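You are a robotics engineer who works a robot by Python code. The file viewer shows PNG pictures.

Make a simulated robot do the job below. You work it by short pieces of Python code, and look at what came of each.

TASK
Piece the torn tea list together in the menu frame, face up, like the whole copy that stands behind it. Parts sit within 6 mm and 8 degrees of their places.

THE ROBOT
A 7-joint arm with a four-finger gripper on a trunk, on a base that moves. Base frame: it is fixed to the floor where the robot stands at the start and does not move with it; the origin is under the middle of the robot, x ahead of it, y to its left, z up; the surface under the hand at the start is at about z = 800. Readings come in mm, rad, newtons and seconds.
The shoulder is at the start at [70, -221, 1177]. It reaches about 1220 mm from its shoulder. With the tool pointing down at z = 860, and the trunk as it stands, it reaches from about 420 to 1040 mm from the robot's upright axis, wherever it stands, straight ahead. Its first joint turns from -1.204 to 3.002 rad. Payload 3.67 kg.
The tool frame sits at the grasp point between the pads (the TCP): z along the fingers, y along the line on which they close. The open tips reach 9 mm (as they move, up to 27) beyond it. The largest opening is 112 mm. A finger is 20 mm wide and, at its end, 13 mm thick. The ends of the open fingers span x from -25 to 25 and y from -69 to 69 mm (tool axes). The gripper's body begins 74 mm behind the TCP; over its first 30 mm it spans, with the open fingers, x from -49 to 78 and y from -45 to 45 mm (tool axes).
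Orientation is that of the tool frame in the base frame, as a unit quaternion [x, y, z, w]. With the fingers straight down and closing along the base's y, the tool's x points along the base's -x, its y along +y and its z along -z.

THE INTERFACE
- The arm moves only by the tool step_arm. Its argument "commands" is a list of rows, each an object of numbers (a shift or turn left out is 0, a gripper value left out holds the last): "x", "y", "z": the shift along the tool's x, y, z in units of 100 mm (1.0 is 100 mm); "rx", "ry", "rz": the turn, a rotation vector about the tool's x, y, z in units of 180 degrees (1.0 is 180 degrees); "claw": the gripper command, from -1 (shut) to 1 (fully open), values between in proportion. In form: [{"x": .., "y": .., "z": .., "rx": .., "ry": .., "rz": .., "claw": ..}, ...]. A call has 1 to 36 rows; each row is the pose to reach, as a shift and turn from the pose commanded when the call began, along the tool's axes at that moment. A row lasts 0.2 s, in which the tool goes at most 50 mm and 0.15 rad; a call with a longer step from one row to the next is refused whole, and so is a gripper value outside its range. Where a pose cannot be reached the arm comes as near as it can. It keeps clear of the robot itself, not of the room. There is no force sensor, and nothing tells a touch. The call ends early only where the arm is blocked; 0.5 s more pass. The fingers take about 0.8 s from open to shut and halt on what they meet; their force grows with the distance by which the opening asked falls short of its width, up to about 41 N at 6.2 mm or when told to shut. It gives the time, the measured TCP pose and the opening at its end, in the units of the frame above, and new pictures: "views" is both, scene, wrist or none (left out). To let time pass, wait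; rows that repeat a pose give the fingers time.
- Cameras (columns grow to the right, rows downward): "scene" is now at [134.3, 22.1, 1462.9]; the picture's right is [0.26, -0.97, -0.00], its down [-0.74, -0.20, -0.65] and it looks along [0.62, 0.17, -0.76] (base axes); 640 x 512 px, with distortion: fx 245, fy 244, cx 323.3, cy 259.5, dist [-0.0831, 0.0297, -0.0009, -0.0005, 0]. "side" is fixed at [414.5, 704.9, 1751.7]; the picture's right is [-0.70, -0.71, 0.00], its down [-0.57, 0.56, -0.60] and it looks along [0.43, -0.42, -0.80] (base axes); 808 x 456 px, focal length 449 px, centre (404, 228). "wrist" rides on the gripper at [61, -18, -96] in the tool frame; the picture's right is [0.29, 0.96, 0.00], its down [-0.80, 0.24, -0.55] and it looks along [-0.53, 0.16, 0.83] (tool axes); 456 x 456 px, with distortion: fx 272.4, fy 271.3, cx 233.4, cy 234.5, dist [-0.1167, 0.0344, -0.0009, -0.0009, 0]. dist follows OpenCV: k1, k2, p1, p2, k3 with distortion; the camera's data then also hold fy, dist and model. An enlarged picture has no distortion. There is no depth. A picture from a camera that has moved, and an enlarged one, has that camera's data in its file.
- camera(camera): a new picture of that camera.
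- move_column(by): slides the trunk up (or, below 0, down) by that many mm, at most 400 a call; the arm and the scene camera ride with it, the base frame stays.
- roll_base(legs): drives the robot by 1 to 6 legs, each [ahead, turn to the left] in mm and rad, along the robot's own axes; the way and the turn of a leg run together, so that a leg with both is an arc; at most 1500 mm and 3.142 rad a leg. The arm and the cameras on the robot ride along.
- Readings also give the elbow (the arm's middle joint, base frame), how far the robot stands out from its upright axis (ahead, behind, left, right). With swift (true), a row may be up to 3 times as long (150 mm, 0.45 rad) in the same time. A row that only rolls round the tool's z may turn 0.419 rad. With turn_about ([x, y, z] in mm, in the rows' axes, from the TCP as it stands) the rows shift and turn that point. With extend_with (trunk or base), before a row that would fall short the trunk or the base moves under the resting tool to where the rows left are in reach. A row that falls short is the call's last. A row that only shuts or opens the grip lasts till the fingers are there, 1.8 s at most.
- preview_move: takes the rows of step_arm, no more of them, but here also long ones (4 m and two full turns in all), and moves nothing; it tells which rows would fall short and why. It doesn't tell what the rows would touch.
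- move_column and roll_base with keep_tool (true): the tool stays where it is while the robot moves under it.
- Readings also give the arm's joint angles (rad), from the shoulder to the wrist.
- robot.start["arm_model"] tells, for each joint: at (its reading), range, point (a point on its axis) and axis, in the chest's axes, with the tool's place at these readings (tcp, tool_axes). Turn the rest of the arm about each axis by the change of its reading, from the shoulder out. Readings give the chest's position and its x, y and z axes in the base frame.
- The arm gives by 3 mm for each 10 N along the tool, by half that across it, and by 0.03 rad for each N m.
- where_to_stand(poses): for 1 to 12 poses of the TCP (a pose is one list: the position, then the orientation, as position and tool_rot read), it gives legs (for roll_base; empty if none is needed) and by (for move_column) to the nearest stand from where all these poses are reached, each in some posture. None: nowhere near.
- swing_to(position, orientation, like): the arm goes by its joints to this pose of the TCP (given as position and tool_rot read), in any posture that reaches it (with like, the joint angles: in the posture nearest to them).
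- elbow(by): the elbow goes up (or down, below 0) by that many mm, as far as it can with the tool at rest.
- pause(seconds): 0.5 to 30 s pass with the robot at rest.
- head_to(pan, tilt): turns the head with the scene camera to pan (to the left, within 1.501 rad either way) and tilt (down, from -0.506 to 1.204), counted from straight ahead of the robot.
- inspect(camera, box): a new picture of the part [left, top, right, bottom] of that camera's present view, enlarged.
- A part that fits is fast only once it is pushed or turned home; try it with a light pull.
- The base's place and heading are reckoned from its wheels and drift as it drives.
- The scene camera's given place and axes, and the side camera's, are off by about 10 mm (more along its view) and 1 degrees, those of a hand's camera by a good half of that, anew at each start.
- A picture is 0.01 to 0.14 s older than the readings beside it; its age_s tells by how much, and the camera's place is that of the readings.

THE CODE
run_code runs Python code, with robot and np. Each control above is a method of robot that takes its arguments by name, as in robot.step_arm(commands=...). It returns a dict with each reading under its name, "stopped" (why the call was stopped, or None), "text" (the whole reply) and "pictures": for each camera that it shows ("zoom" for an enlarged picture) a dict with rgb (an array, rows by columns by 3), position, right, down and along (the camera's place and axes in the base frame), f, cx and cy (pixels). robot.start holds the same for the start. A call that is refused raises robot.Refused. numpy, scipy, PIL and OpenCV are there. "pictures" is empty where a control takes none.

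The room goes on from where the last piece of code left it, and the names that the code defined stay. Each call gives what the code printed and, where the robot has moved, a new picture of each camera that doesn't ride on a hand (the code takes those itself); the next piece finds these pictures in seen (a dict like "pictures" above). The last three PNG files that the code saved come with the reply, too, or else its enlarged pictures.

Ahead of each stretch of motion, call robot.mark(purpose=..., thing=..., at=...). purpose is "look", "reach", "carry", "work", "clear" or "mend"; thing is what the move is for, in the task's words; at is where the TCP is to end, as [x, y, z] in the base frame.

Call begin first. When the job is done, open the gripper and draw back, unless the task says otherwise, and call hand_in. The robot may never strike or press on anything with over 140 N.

Request:
begin()

```text
The code runs in /workdir/runs/start0.
time: 0.0
position: [725.7, -497.3, 1097.9]
tool_rot: [0.001, 1.0, 0.0, 0.001]
width: 111.9
joint angles: [2.566, 0.131, -0.422, 1.67, 0.159, -0.899, -0.522]
elbow: [378.0, -302.8, 1590.6]
trunk travel left (down, up): [-625.0, 215.0]
robot x, y, heading: [-1.4, 2.5, 0.002]
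stands out: [795.0, 280.0, 300.0, 577.0]
chest position: [-0.1, 1.0, 1176.5]
chest axes: [[1.0, 0.0, -0.0002], [0.0, 1.0, 0.0004], [0.0002, -0.0004, 1.0]]
head pan, tilt: [0.264, 0.867]
at 0 s; pictures: scene, side
```

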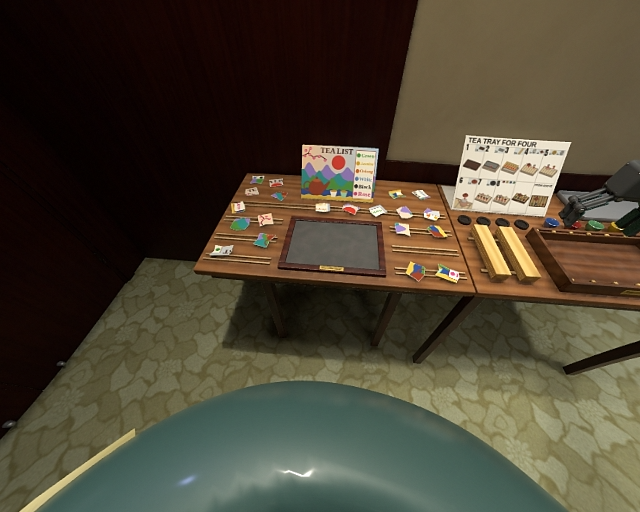

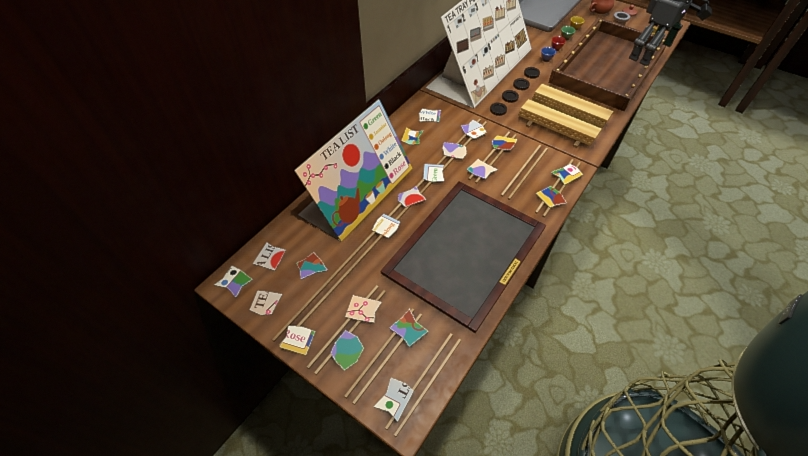

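```python
import json, os
from PIL import Image
print(robot.start.keys())
for k,v in robot.start.items():
    if k not in('pictures',): print(k, v)
for k,v in robot.start['pictures'].items():
    print(k,{a:(b if a!='rgb' else b.shape) for a,b in v.items()})
print([m for m in dir(robot) if not m.startswith('_')])
r=robot.inspect(camera='scene',box=[190,130,480,310])
z=r['pictures']['zoom']; print({a:(b if a!='rgb' else b.shape) for a,b in z.items()})
r=robot.inspect(camera='side',box=[180,80,620,456])
z=r['pictures']['zoom']; print({a:(b if a!='rgb' else b.shape) for a,b in z.items()})
```

```text
dict_keys(['stopped', 'text', 'time', 'position', 'tool_rot', 'width', 'joint angles', 'elbow', 'trunk travel left (down, up)', 'robot x, y, heading', 'stands out', 'chest position', 'chest axes', 'head pan, tilt', 'pictures', 'arm_model'])
stopped None
text time: 0.0
position: [725.7, -497.3, 1097.9]
tool_rot: [0.001, 1.0, 0.0, 0.001]
width: 111.9
joint angles: [2.566, 0.131, -0.422, 1.67, 0.159, -0.899, -0.522]
elbow: [378.0, -302.8, 1590.6]
trunk travel left (down, up): [-625.0, 215.0]
robot x, y, heading: [-1.4, 2.5, 0.002]
stands out: [795.0, 280.0, 300.0, 577.0]
chest position: [-0.1, 1.0, 1176.5]
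chest axes: [[1.0, 0.0, -0.0002], [0.0, 1.0, 0.0004], [0.0002, -0.0004, 1.0]]
head pan, tilt: [0.264, 0.867]
time 0.0
position [725.7, -497.3, 1097.9]
tool_rot [0.001, 1.0, 0.0, 0.001]
width 111.9
joint angles [2.566, 0.131, -0.422, 1.67, 0.159, -0.899, -0.522]
elbow [378.0, -302.8, 1590.6]
trunk travel left (down, up) [-625.0, 215.0]
robot x, y, heading [-1.4, 2.5, 0.002]
stands out [795.0, 280.0, 300.0, 577.0]
chest position [-0.1, 1.0, 1176.5]
chest axes [[1.0, 0.0, -0.0002], [0.0, 1.0, 0.0004], [0.0002, -0.0004, 1.0]]
head pan, tilt [0.264, 0.867]
arm_model {'at': [2.56511, 0.13073, -0.42167, 1.67063, 0.15813, -0.89902, -0.5222], 'range': [[-1.15192, 2.96706], [-0.40143, 2.56563], [-2.56563, 2.56563], [0.03491, 2.51327], [-2.86234, 2.86234], [-2.00713, 2.00713], [-3.00197, 3.00197]], 'point': [[69.8, -135.7, 0.2], [69.8, -221.0, 0.2], [154.1, -241.3, 129.9], [377.6, -303.5, 412.7], [504.2, -369.7, 345.5], [725.6, -497.3, 142.5], [725.7, -497.4, 87.5]], 'axis': [[0.0, -1.0, 0.0004], [0.8385, -0.0002, -0.5449], [0.5402, -0.13, 0.8314], [0.408, 0.9046, -0.1236], [0.6785, -0.391, -0.6219], [-0.4991, -0.8666, 0.0003], [0.0004, -0.0005, -1.0]], 'slides': [False, False, False, False, False, False, False], 'tcp': [725.7, -497.4, -79.0], 'tool_axes': [[-1.0, 0.0003, -0.0004], [0.0003, 1.0, -0.0005], [0.0004, -0.0005, -1.0]]}
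scene {'position': array([ 134.3,   22.1, 1462.9]), 'right': array([ 2.613e-01, -9.653e-01, -5.000e-04]), 'down': array([-0.7363, -0.199 , -0.6468]), 'along': array([ 0.6242,  0.1693, -0.7627]), 'f': 245.0, 'cx': 323.3, 'cy': 259.5, 'fy': 244.0, 'dist': array([-0.0831,  0.0297, -0.0009, -0.0005,  0.    ]), 'model': 'radial', 'age_s': 0.056, 'rgb': (512, 640, 3)}
wrist {'position': array([ 664.8, -517.9, 1194. ]), 'right': array([-2.878e-01,  9.577e-01,  9.000e-04]), 'down': array([0.797 , 0.239 , 0.5546]), 'along': array([ 0.531 ,  0.1603, -0.8321]), 'f': 272.4, 'cx': 233.4, 'cy': 234.5, 'fy': 271.3, 'dist': array([-0.1167,  0.0344, -0.0009, -0.0009,  0.    ]), 'model': 'radial', 'age_s': 0.028, 'rgb': (456, 456, 3)}
side {'position': array([ 414.5,  704.9, 1751.7]), 'right': array([-0.7047, -0.7095,  0.    ]), 'down': array([-0.5669,  0.563 , -0.6014]), 'along': array([ 0.4267, -0.4238, -0.799 ]), 'f': 449.4, 'cx': 404.0, 'cy': 228.0, 'age_s': 0.043, 'rgb': (456, 808, 3)}
['Refused', 'start']
{'position': array([ 134.3,   22.1, 1462.9]), 'right': array([ 2.613e-01, -9.653e-01, -5.000e-04]), 'down': array([-0.7363, -0.199 , -0.6468]), 'along': array([ 0.6242,  0.1693, -0.7627]), 'f': 517.8, 'cx': 292.7, 'cy': 344.0, 'age_s': 0.056, 'rgb': (512, 640, 3)}
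{'position': array([ 414.5,  704.9, 1751.7]), 'right': array([-0.7047, -0.7095,  0.    ]), 'down': array([-0.5669,  0.563 , -0.6014]), 'along': array([ 0.4267, -0.4238, -0.799 ]), 'f': 545.0, 'cx': 408.9, 'cy': 179.5, 'age_s': 0.043, 'rgb': (456, 808, 3)}
at 0 s; pictures: 002_zoom.png, 003_zoom.png
```

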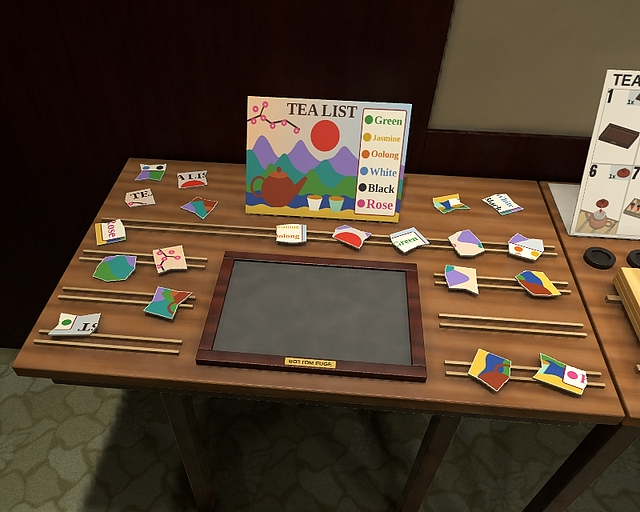

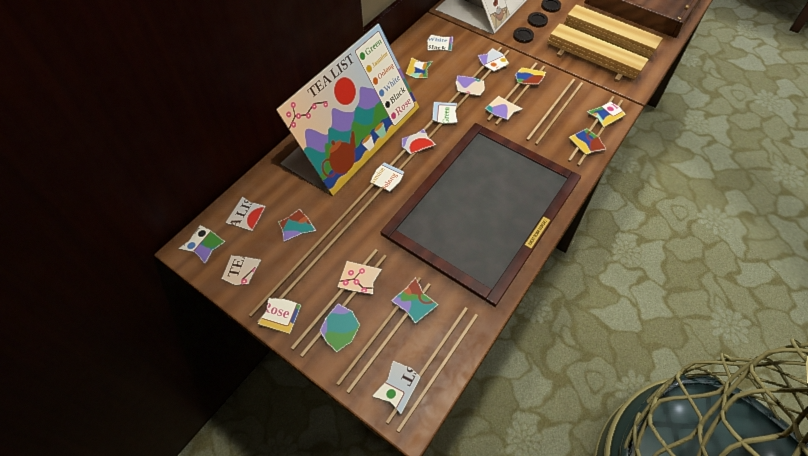

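```python
Z={}
def ins(name,cam,box):
    r=robot.inspect(camera=cam,box=box); Z[name]=r['pictures']['zoom']
    print(name,{a:(b if a!='rgb' else b.shape) for a,b in Z[name].items() if a in('f','cx','cy','rgb')})
    return Z[name]
ins('copy','scene',[290,135,395,215])
ins('left','scene',[195,165,315,270])
ins('right','scene',[360,180,475,290])
```

```text
copy {'f': 1457.7, 'cx': 201.7, 'cy': 770.5, 'rgb': (512, 640, 3)}
left {'f': 1155.0, 'cx': 651.2, 'cy': 460.8, 'rgb': (512, 640, 3)}
right {'f': 1097.1, 'cx': -114.8, 'cy': 370.1, 'rgb': (512, 640, 3)}
at 0 s; pictures: 004_zoom.png, 005_zoom.png, 006_zoom.png
```

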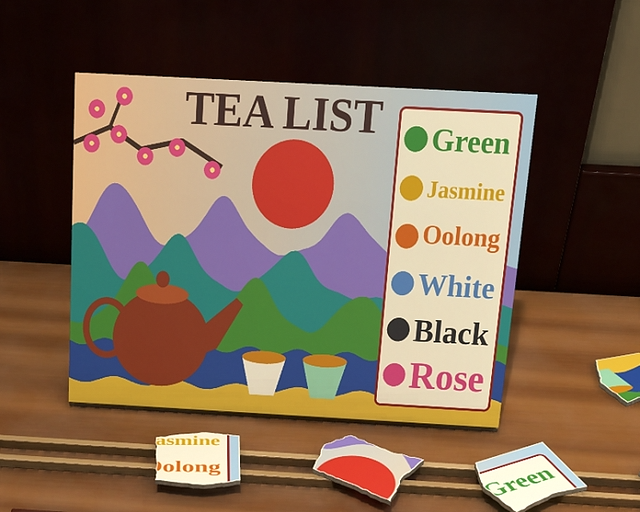

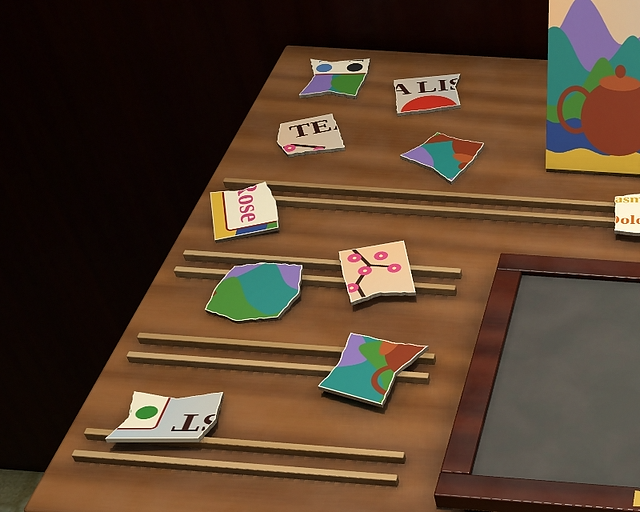

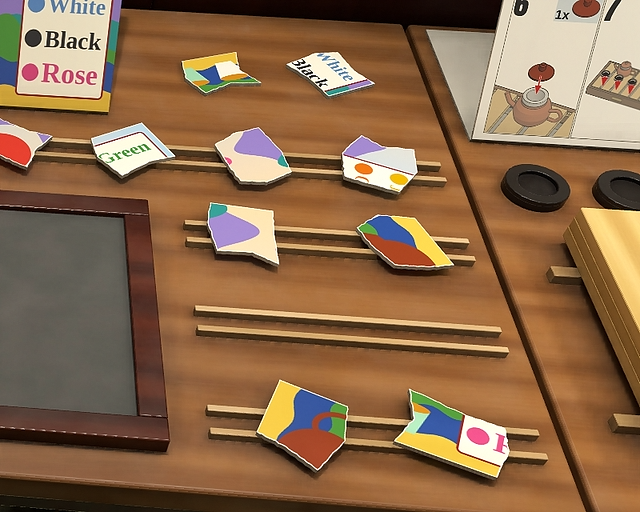

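```python
import cv2, pickle
from scipy.spatial.transform import Rotation as Rot
def save(name,img): Image.fromarray(np.ascontiguousarray(img).astype(np.uint8)).save(name)
w=robot.start['pictures']['wrist']['rgb']
save('w0.png',cv2.resize(w,None,fx=2,fy=2,interpolation=cv2.INTER_CUBIC))
save('g_side.png',ins('gside','side',[600,0,740,80])['rgb'])
save('g_scene.png',ins('gscene','scene',[535,150,640,240])['rgb'])
```

```text
gside {'f': 2561.3, 'cx': -1112.2, 'cy': 1299.6, 'rgb': (456, 808, 3)}
gscene {'f': 1305.0, 'cx': -1164.3, 'cy': 619.6, 'rgb': (512, 640, 3)}
at 0 s; pictures: w0.png, g_side.png, g_scene.png
```

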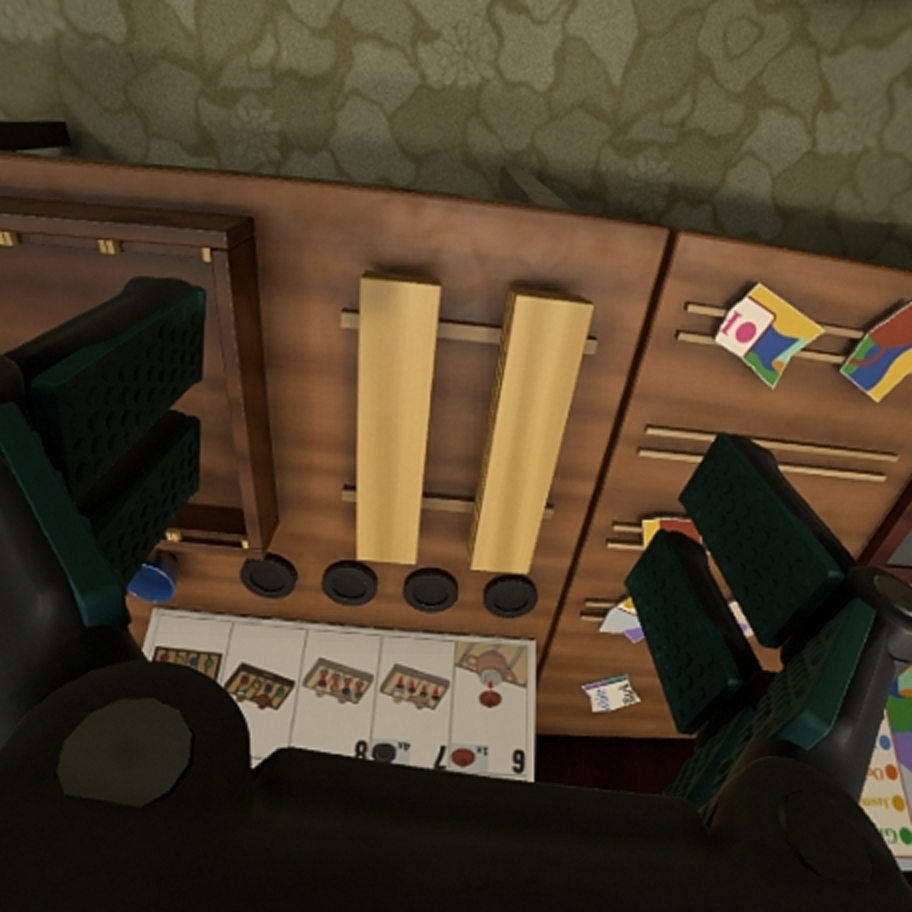

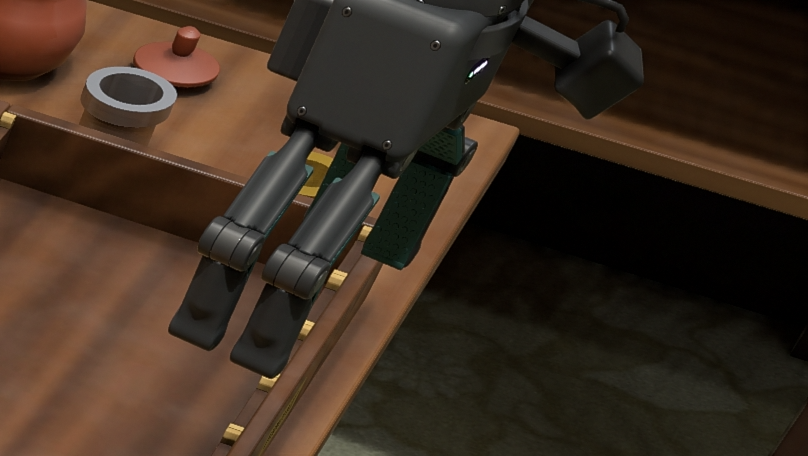

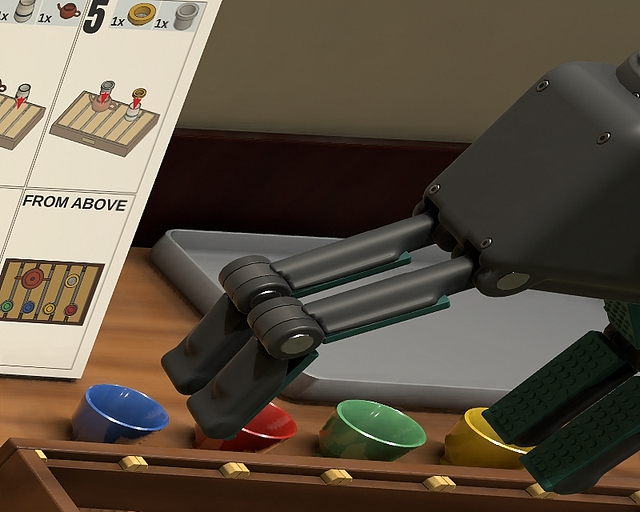

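```python
def mosaic(cam,box,tw,th,F):
    # stitched pinhole picture with focal length F
    l,t,r_,b=box
    tiles=[]
    nx=int(np.ceil((r_-l-tw)/(tw*0.85)))+1; ny=int(np.ceil((b-t-th)/(th*0.85)))+1
    for y in np.linspace(t,b-th,ny):
        for x in np.linspace(l,r_-tw,nx):
            z=robot.inspect(camera=cam,box=[int(x),int(y),int(x)+tw,int(y)+th])['pictures']['zoom']; tiles.append(z)
    u0=min(-z['cx']/z['f'] for z in tiles); v0=min(-z['cy']/z['f'] for z in tiles)
    u1=max((z['rgb'].shape[1]-z['cx'])/z['f'] for z in tiles); v1=max((z['rgb'].shape[0]-z['cy'])/z['f'] for z in tiles)
    W=int((u1-u0)*F); H=int((v1-v0)*F); cx=-u0*F; cy=-v0*F
    acc=np.zeros((H,W,3),np.float32); ww=np.zeros((H,W),np.float32)
    for z in tiles:
        s=F/z['f']; h,w_=z['rgb'].shape[:2]
        # pixel centres: index = coordinate-0.5
        M=np.array([[s,0,cx-0.5-s*(z['cx']-0.5)],[0,s,cy-0.5-s*(z['cy']-0.5)]])
        wy=np.minimum(np.arange(h),np.arange(h)[::-1]); wx=np.minimum(np.arange(w_),np.arange(w_)[::-1])
        wt=np.clip(np.minimum.outer(wy,wx)-2,0,40).astype(np.float32)
        a=cv2.warpAffine(z['rgb'].astype(np.float32),M,(W,H),flags=cv2.INTER_CUBIC); k=cv2.warpAffine(wt,M,(W,H))
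        acc+=a*k[...,None]; ww+=k
    img=np.clip(acc/np.maximum(ww,1e-6)[...,None],0,255).astype(np.uint8)
    z=tiles[0]
    print(cam,len(tiles),img.shape,[round(t['f']) for t in tiles])
    return dict(rgb=img,position=z['position'],right=z['right'],down=z['down'],along=z['along'],f=F,cx=cx,cy=cy)
MS=mosaic('scene',[185,125,490,305],100,80,1600)
MD=mosaic('side',[185,85,610,456],134,76,2700)
pickle.dump((MS,MD),open('mos0.pkl','wb'))
save('ms.png',MS['rgb']); save('md.png',MD['rgb'])
```

```text
scene 12 (1240, 2091, 3) [1465, 1495, 1482, 1450, 1502, 1538, 1527, 1470, 1513, 1548, 1537, 1479]
side 24 (2229, 2557, 3) [2696, 2696, 2696, 2696, 2696, 2696, 2696, 2696, 2696, 2696, 2696, 2696, 2696, 2696, 2696, 2696, 2696, 2696, 2696, 2696, 2696, 2696, 2696, 2696]
at 0 s; pictures: none, as the robot has not moved
```

View /workdir/runs/start0/ms.png

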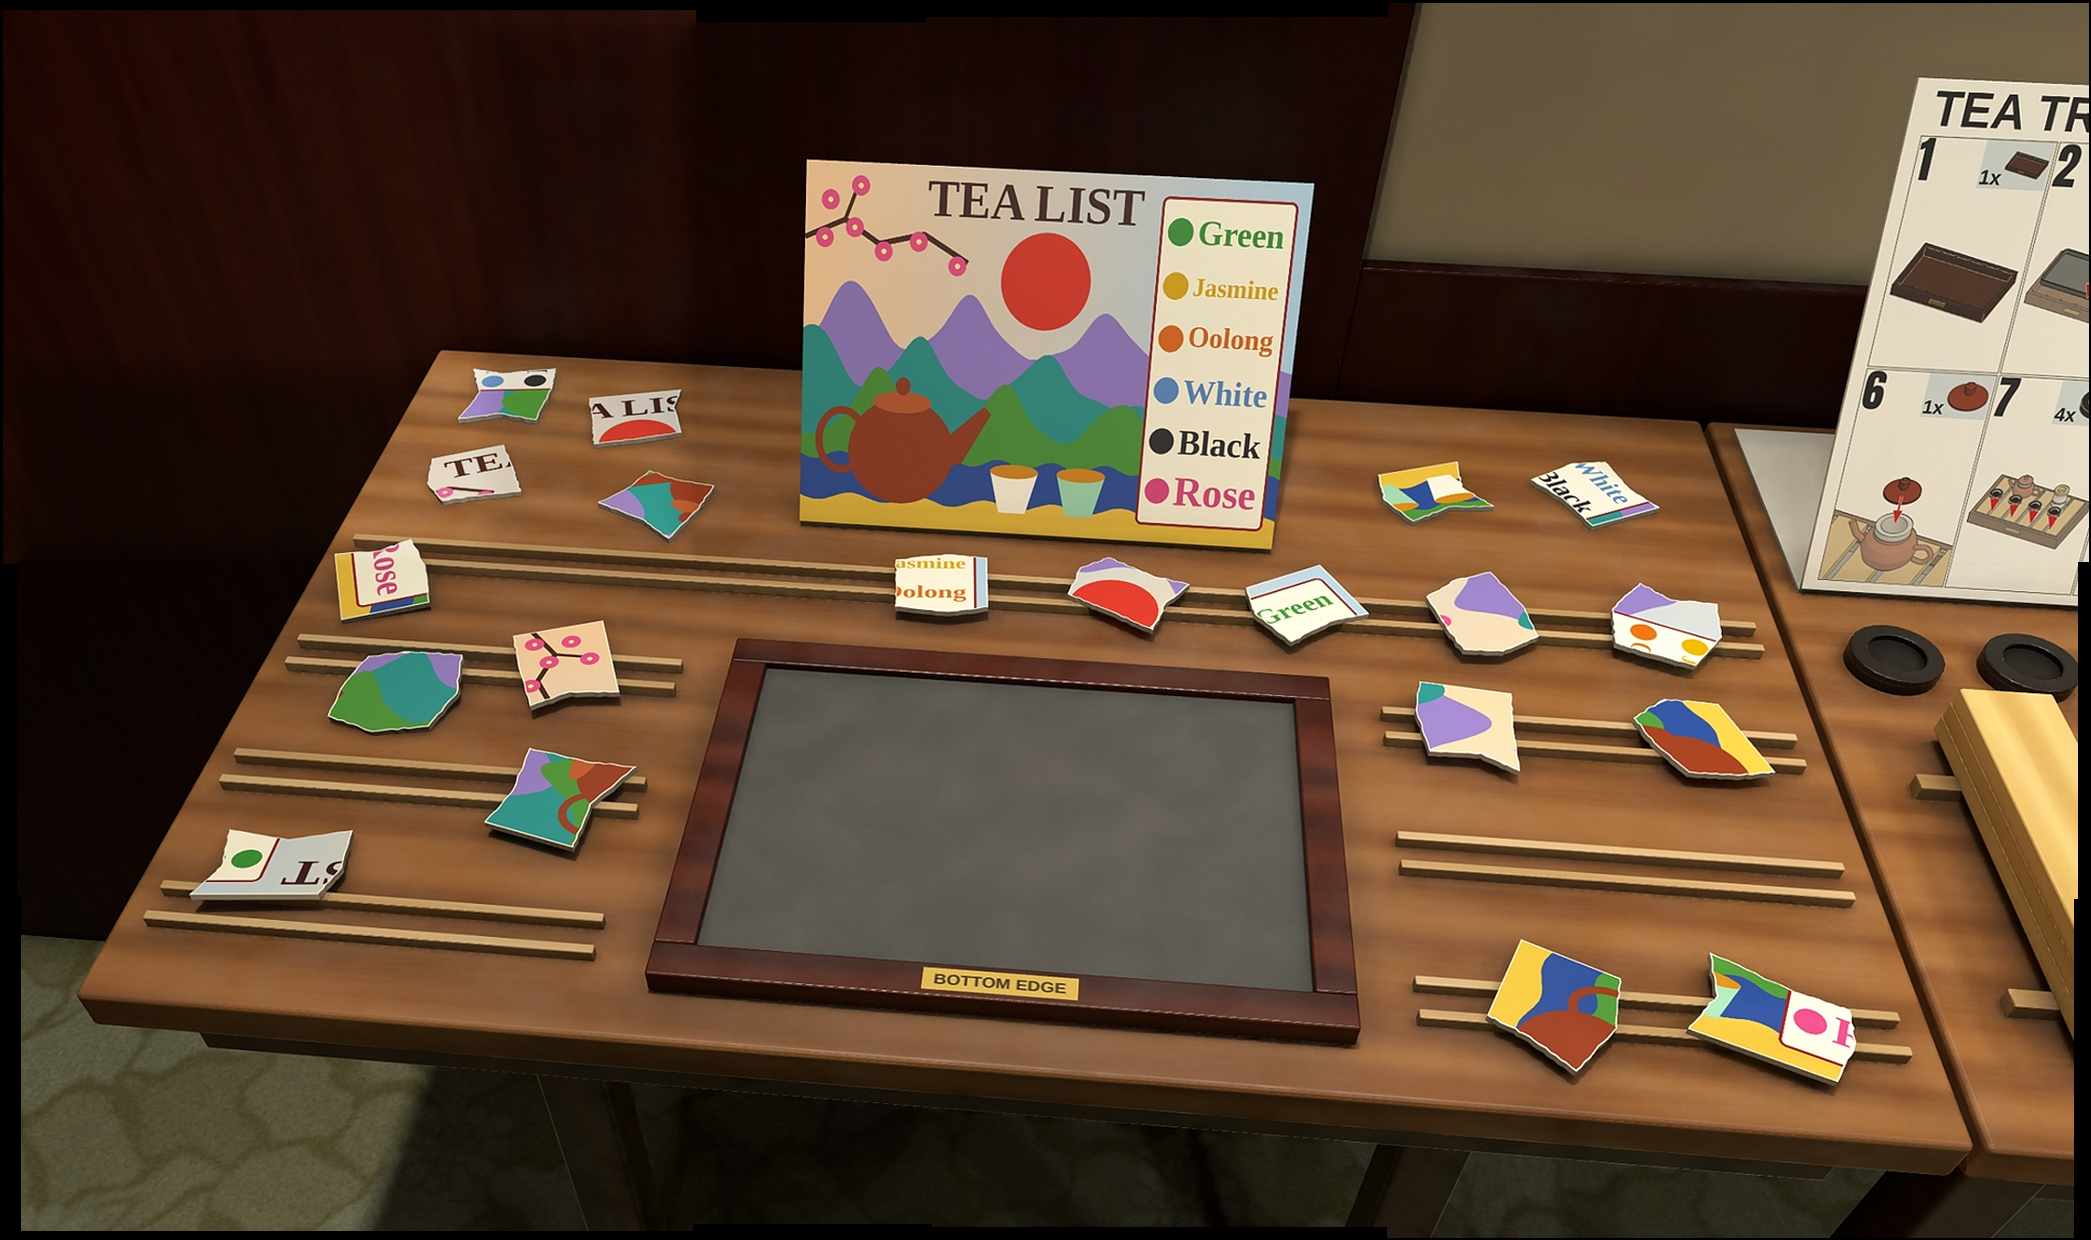

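View /workdir/runs/start0/md.png

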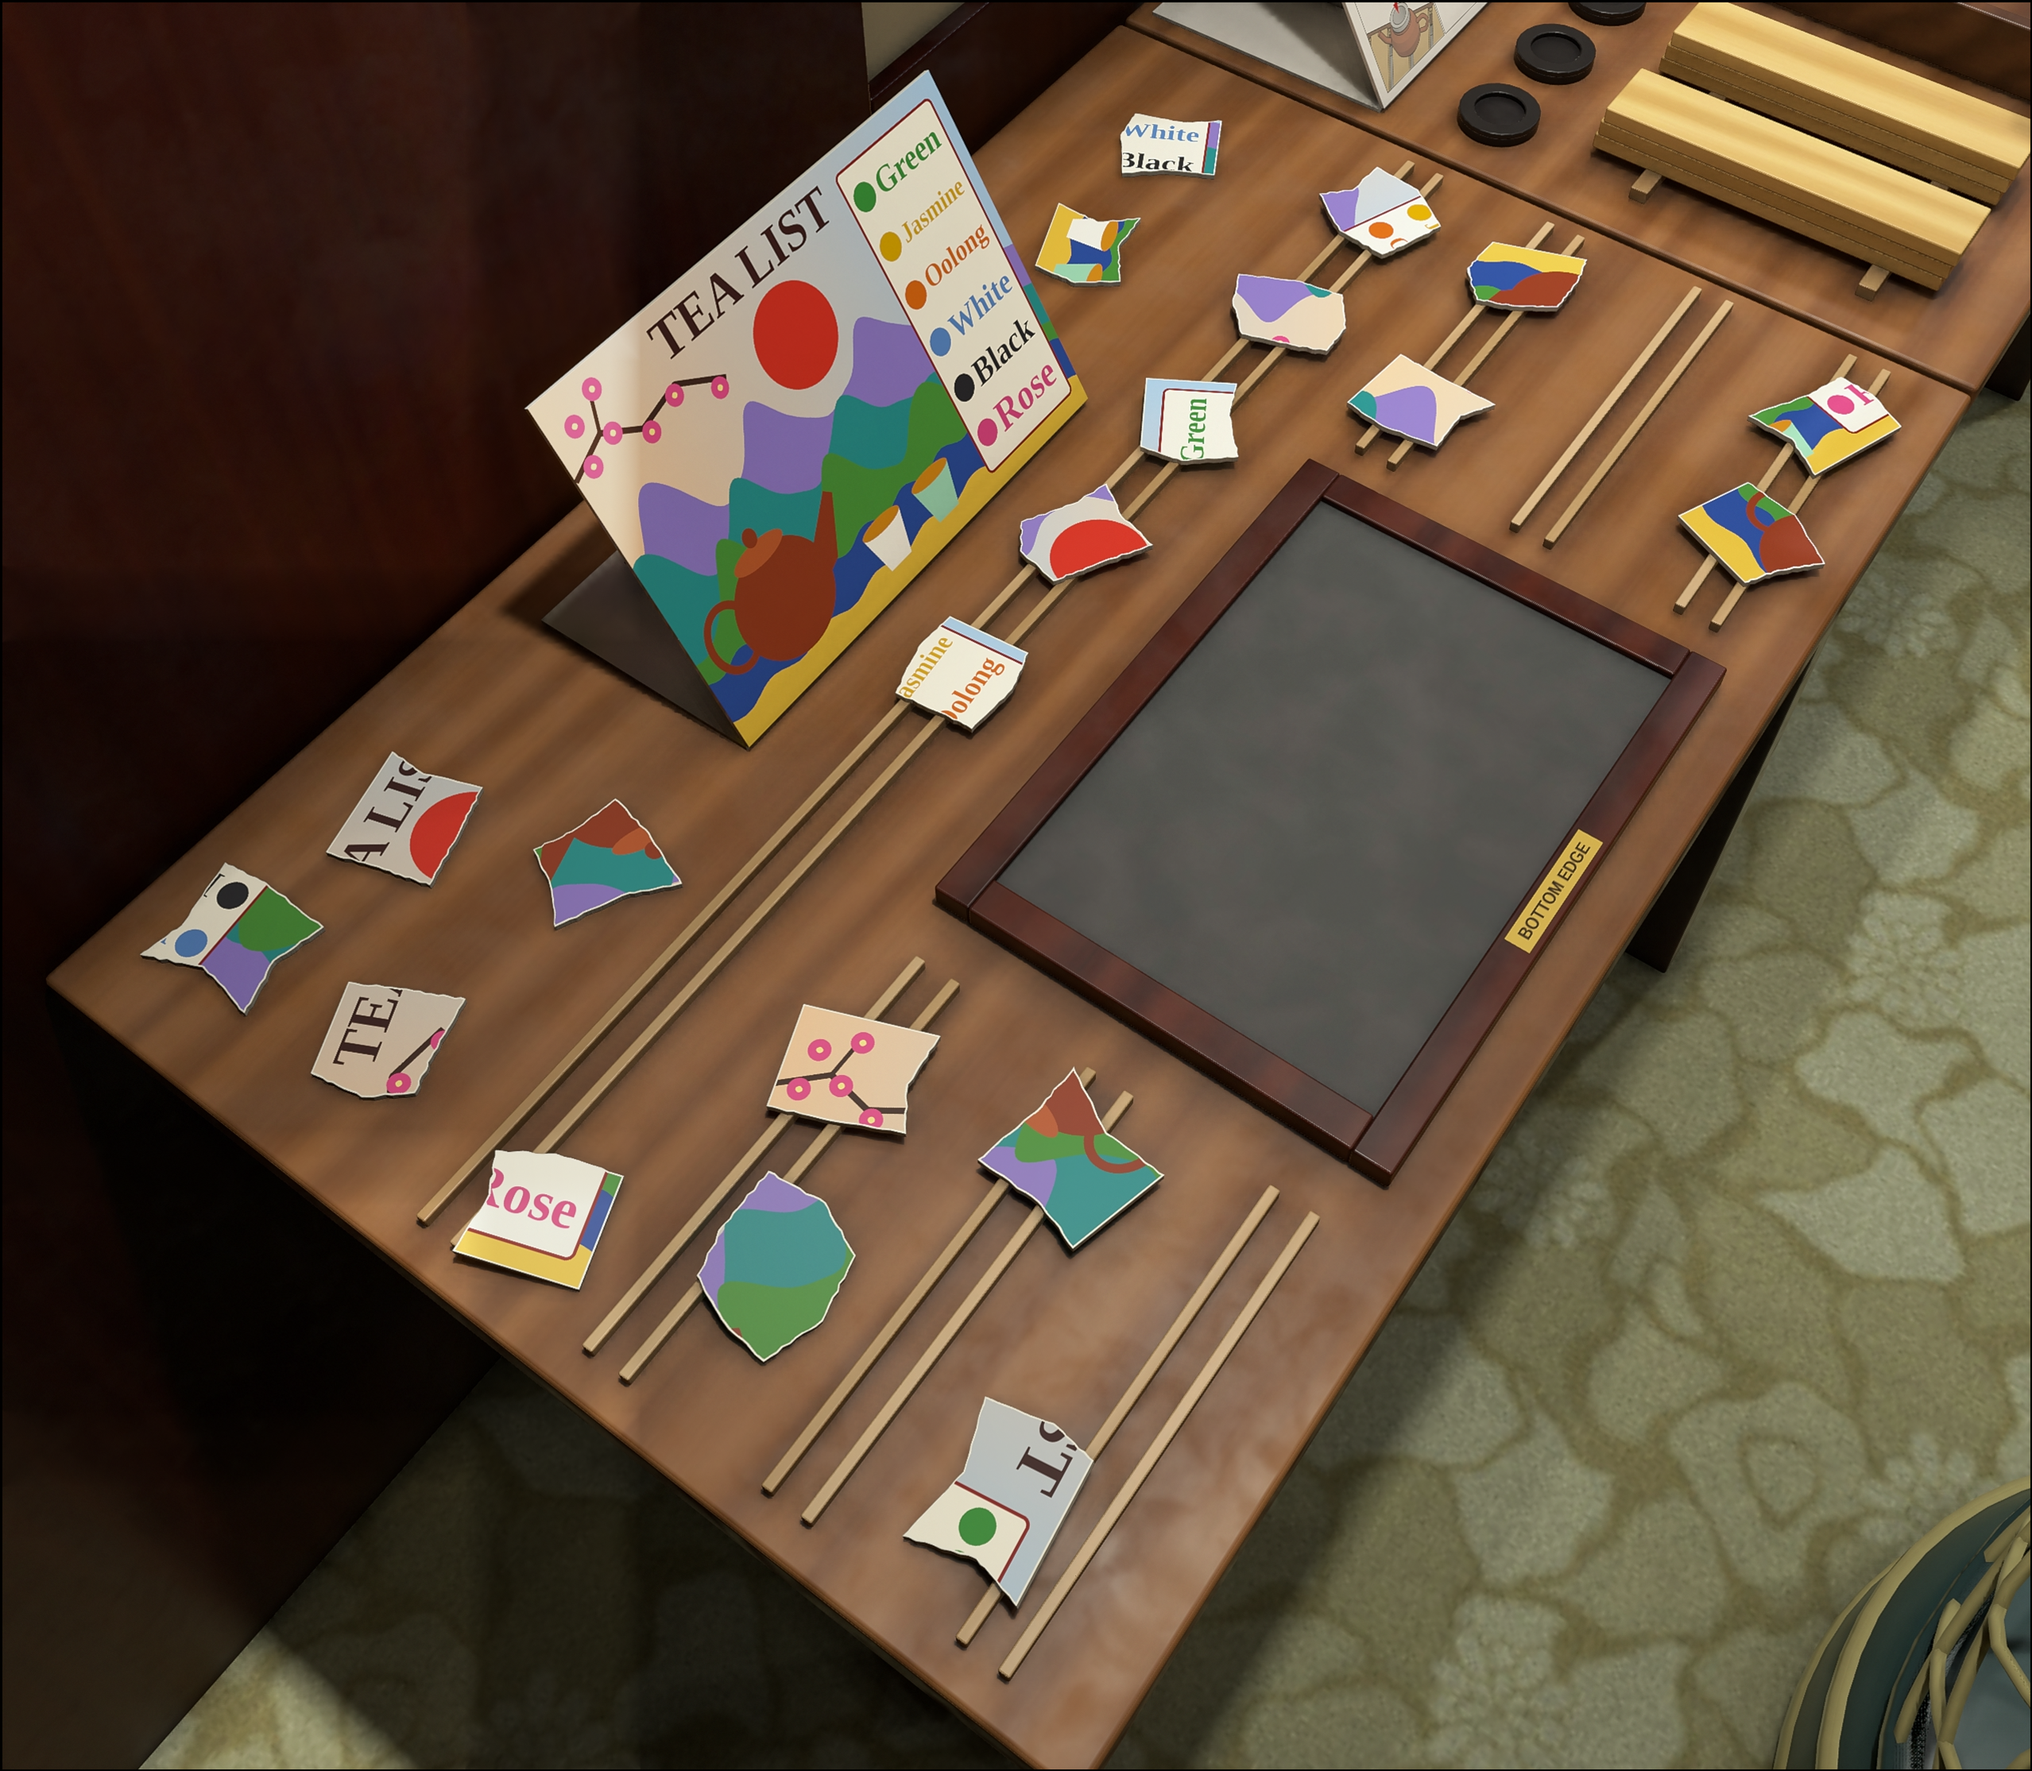

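```python
from scipy.optimize import least_squares
def camR(c):
    R=np.array([c['right'],c['down'],c['along']],float); U,_,V=np.linalg.svd(R); return U@V   # world->cam
def proj(c,P):
    P=np.asarray(P,float); q=(P-c['position'])@camR(c).T
    x=q[...,0]/q[...,2]; y=q[...,1]/q[...,2]
    if c.get('dist') is not None:
        k1,k2,p1,p2,k3=c['dist']; r2=x*x+y*y; d=1+k1*r2+k2*r2*r2+k3*r2**3
        x,y=x*d+2*p1*x*y+p2*(r2+2*x*x), y*d+p1*(r2+2*y*y)+2*p2*x*y
    return np.stack([c['f']*x+c['cx']-0.5,c.get('fy',c['f'])*y+c['cy']-0.5],-1)
def ray(c,uv):
    uv=np.asarray(uv,float); x=(uv[...,0]+0.5-c['cx'])/c['f']; y=(uv[...,1]+0.5-c['cy'])/c.get('fy',c['f'])
    if c.get('dist') is not None:
        k1,k2,p1,p2,k3=c['dist']; x0,y0=x.copy(),y.copy()
        for _ in range(30):
            r2=x*x+y*y; d=1+k1*r2+k2*r2*r2+k3*r2**3
            x,y=(x0-2*p1*x*y-p2*(r2+2*x*x))/d,(y0-p1*(r2+2*y*y)-2*p2*x*y)/d
    d=np.stack([x,y,np.ones_like(x)],-1)@camR(c); return d/np.linalg.norm(d,axis=-1,keepdims=True)
def onz(c,uv,z):
    d=ray(c,uv); t=(z-c['position'][2])/d[...,2]; return c['position']+d*t[...,None]
def tri(obs):
    A=np.zeros((3,3)); b=np.zeros(3)
    for c,uv in obs:
        d=ray(c,uv); M=np.eye(3)-np.outer(d,d); A+=M; b+=M@c['position']
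    return np.linalg.solve(A,b)
def adj(c,p):
    c=dict(c); R=camR(c)@Rot.from_rotvec(p[3:6]).as_matrix().T
    c['right'],c['down'],c['along']=R; c['position']=c['position']+p[:3]; return c
s=2557/2056
C={'cTL':((807,159),(531,412)),'cTR':((1314,183),(938,70)),'cBL':((800,521),(758,755)),'cBR':((1271,549),(1100,402)),
'fTL':((738,639),(947,899)),'fTR':((1329,678),(1325,464)),'fBL':((646,971),(1406,1187)),'fBR':((1360,1027),(1747,678)),
'iTL':((765,669),(1009,890)),'iTR':((1294,703),(1339,503)),'iBL':((696,943),(1390,1129)),'iBR':((1313,991),(1692,684)),
'p1':((492,381),(193,954)),'p1b':((535,380),(235,906)),'p7':((571,641),(829,1062)),'p7b':((590,658),(873,1055)),
'p14':((1643,632),(1397,233)),'p18':((1809,1021),(1862,409)),'p9':((246,858),(989,1545)),'p17':((1521,940),(1699,521)),'p8':((486,823),(1085,1262)),
'p20':((1659,508),(1236,123)),'p19':((1459,462),(1071,206)),'p12':((1321,565),(1160,383)),'p4':((599,503),(562,937)),'p4b':((714,488),(622,809))}
names=list(C); a=np.array([C[k][0] for k in names],float); b=np.array([C[k][1] for k in names],float)*s
def res(p):
    c1=adj(MS,p[:6]); c2=adj(MD,p[6:12]); r=[]
    for i in range(len(a)):
        P=tri([(c1,a[i]),(c2,b[i])]); r+=list(proj(c1,P)-a[i])+list((proj(c2,P)-b[i])/1.5)
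    sg=np.array([6,6,6,.01,.01,.01]*2)
    return np.r_[r,p/sg]
o=least_squares(res,np.zeros(12)); print(o.x.round(4), np.abs(o.fun[:-12]).max())
S1=adj(MS,o.x[:6]); D1=adj(MD,o.x[6:])
PT={k:tri([(S1,a[i]),(D1,b[i])]) for i,k in enumerate(names)}
for k in names: print(k,PT[k].round(1))
n=np.linalg.norm
print(n(PT['cTL']-PT['cTR']),n(PT['cBL']-PT['cBR']),n(PT['cTL']-PT['cBL']),n(PT['cTR']-PT['cBR']))
print(n(PT['iTL']-PT['iTR']),n(PT['iBL']-PT['iBR']),n(PT['iTL']-PT['iBL']),n(PT['iTR']-PT['iBR']))
```

```text
[ 2.2458e+00 -2.3910e-01 -1.5627e+00 -6.9000e-03  1.4000e-03 -5.9000e-03
 -2.2461e+00  2.3830e-01  1.5617e+00  4.1000e-03  1.6000e-03  1.4000e-03] 2.1044458499654866
cTL [1115.9  369.7  993. ]
cTR [1169.3   52.1  993.4]
cBL [1003.   350.2  798.4]
cBR [1058.2   32.9  797.8]
fTL [860.4 343.7 810. ]
fTR [922.6 -18.1 808.4]
fBL [596.3 299.7 811.8]
fBR [656.5 -61.  810.3]
iTL [841.3 318.3 808.7]
iTR [ 8.964e+02 -6.000e-01  8.075e+02]
iBL [620.9 281.9 810.8]
iBR [674.6 -35.9 809.9]
p1 [1110.4  630.9  797.3]
p1b [1120.5  600.4  797. ]
p7 [834.7 445.5 806.9]
p7b [822.8 427.8 806.7]
p14 [1025.5 -207.6  803.7]
p18 [ 726.  -284.8  804.3]
p9 [617.8 545.5 805.6]
p17 [ 742.3 -140.   805.1]
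p8 [676.9 428.9 806. ]
p20 [1180.9 -223.9  794.6]
p19 [1201.4  -85.   793.8]
p12 [1040.5   -1.2  803.6]
p4 [987.7 492.6 796.7]
p4b [1028.9  422.6  794.8]
322.09270733526034 322.0524381498723 225.8777800898899 225.717594482377
323.59916273379554 322.306484064874 223.33546482029303 224.57074592669701
at 0 s; pictures: none, as the robot has not moved
```

```python
PW,PH=320.,224.; K=4.0   # px per mm
def rect_from(img,corn):
    dst=np.float32([[0,0],[PW*K,0],[0,PH*K],[PW*K,PH*K]])-0.5
    H=cv2.getPerspectiveTransform(np.float32(corn),dst)
    return cv2.warpPerspective(img,H,(int(PW*K),int(PH*K)),flags=cv2.INTER_CUBIC),H
crops=[]
for img,pts in((MS['rgb'],a[:4]),(MD['rgb'],b[:4])):
    row=[]
    for p in pts:
        x,y=int(round(p[0])),int(round(p[1])); c=cv2.resize(img[y-15:y+16,x-15:x+16],None,fx=10,fy=10,interpolation=cv2.INTER_CUBIC)
        cv2.drawMarker(c,(155,155),(0,255,0),cv2.MARKER_CROSS,14,1); row.append(c)
    crops.append(np.hstack(row))
save('corn.png',np.vstack(crops))
r1,_=rect_from(MS['rgb'],a[:4]); r2,_=rect_from(MD['rgb'],b[:4])
save('ref.png',np.vstack([r1,r2]))
print(b[:4])
```

```text
[[ 660.39250973  512.39494163]
 [1166.56906615   87.057393  ]
 [ 942.70719844  938.97616732]
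 [1368.04474708  499.95817121]]
at 0 s; pictures: corn.png, ref.png
```

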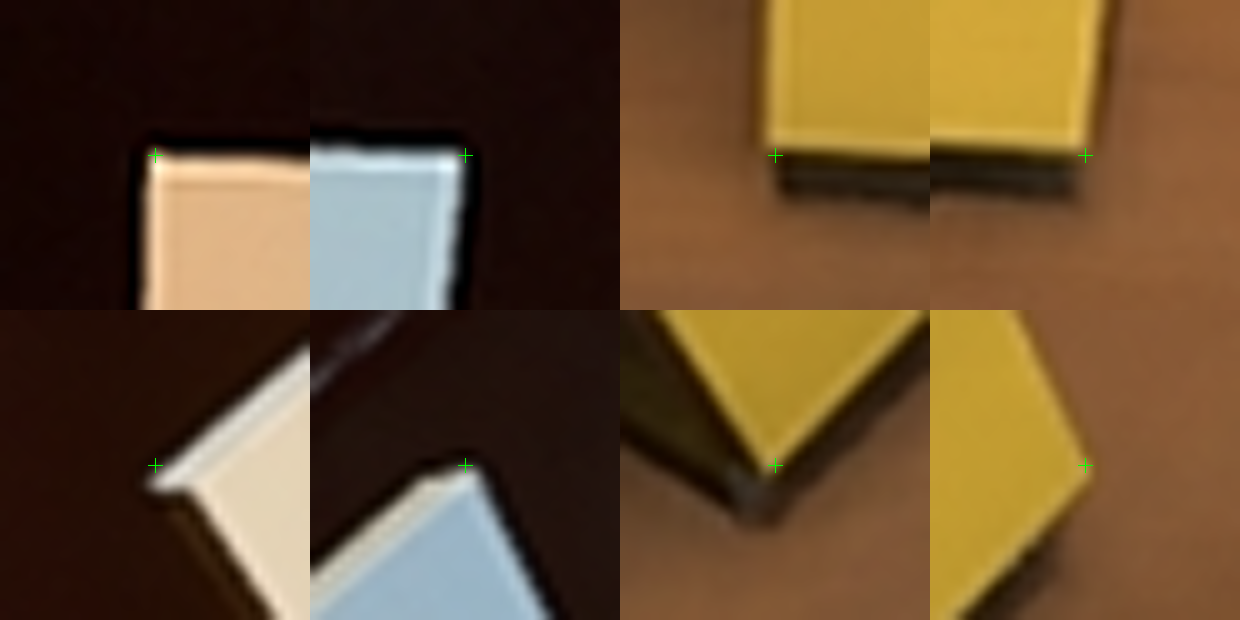

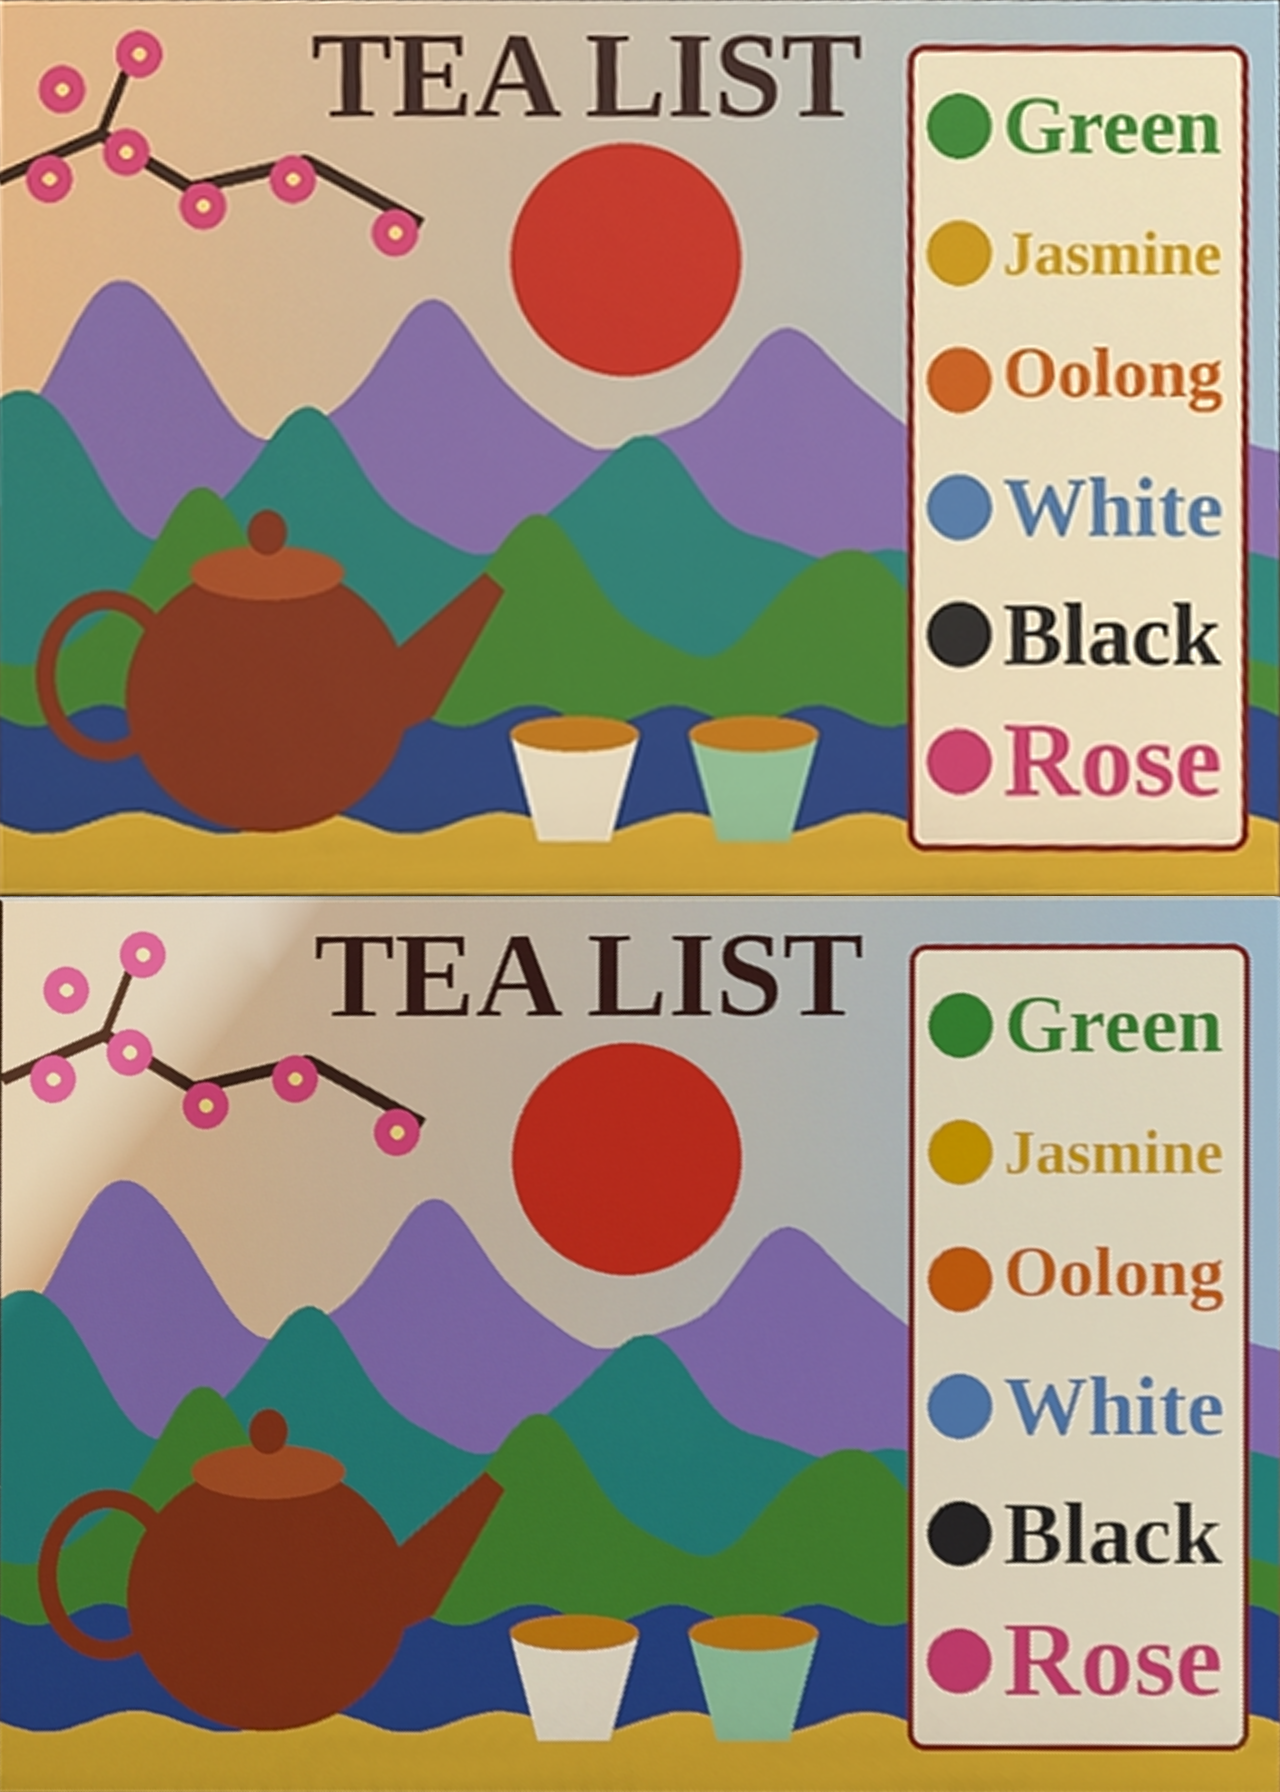

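```python
a[:4]=[(806.3,158.6),(1314.0,182.4),(799.3,520.6),(1271.3,548.5)]
b[:4]=[(663.2,514.3),(1168.3,87.5),(942.3,940.3),(1368.9,500.8)]
REFS,HS=rect_from(MS['rgb'],a[:4]); REFD,HD=rect_from(MD['rgb'],b[:4])
def sample(c,P,interp=cv2.INTER_CUBIC):
    uv=proj(c,P).astype(np.float32)
    return cv2.remap(c['rgb'],uv[...,0],uv[...,1],interp)
def topview(c,ctr,z,hw,hh,k=4,yaw=0):
    # picture: up = +x(yaw), right = -y
    j,i=np.meshgrid(np.arange(int(2*hw*k)),np.arange(int(2*hh*k)))
    u=(j+.5)/k-hw; v=(i+.5)/k-hh
    ex=np.array([np.cos(yaw),np.sin(yaw)]); ey=np.array([-np.sin(yaw),np.cos(yaw)])
    xy=np.array(ctr[:2])-v[...,None]*ex-u[...,None]*ey
    return sample(c,np.dstack([xy,np.full(u.shape,z)]))
PC={1:((507,394),(240,940)),2:((637,417),(410,830)),3:((475,474),(388,1052)),4:((660,500),(612,872)),5:((383,580),(548,1230)),6:((398,690),(785,1280)),7:((565,662),(860,1080)),8:((555,798),(1083,1175)),9:((275,866),(1015,1515)),10:((940,584),(975,680)),11:((1128,592),(1095,545)),12:((1302,603),(1203,425)),13:((1482,612),(1303,315)),14:((1665,627),(1398,215)),15:((1467,722),(1432,408)),16:((1700,740),(1543,281)),17:((1555,1002),(1772,540)),18:((1775,1022),(1850,430)),19:((1432,492),(1098,250)),20:((1594,494),(1183,147))}
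P0={k:tri([(S1,np.array(v[0],float)),(D1,np.array(v[1])*s)]) for k,v in PC.items()}
rows=[]
for k in P0:
    z=796 if k in(1,2,3,4,19,20) else 804
    P0[k]=onz(D1,np.array(PC[k][1])*s,z); print(k,P0[k].round(0))
for cam,nm in((S1,'ts.png'),(D1,'td.png')):
    t=[]
    for k in P0:
        im=topview(cam,P0[k],P0[k][2],50,50).copy(); cv2.putText(im,str(k),(5,25),0,0.9,(255,255,255),2); t.append(im)
    save(nm,np.vstack([np.hstack(t[i*5:i*5+5]) for i in range(4)]))
```

```text
1 [1102.  610.  796.]
2 [1096.  510.  796.]
3 [996. 592. 796.]
4 [1001.  451.  796.]
5 [862. 593. 804.]
6 [767. 531. 804.]
7 [818. 440. 804.]
8 [708. 399. 804.]
9 [619. 529. 804.]
10 [954. 235. 804.]
11 [976. 120. 804.]
12 [997.   7. 804.]
13 [1018. -107.  804.]
14 [1036. -221.  804.]
15 [ 909. -102.  804.]
16 [ 931. -238.  804.]
17 [ 705. -159.  804.]
18 [ 722. -265.  804.]
19 [1157.  -65.  796.]
20 [1188. -179.  796.]
at 0 s; pictures: ts.png, td.png
```

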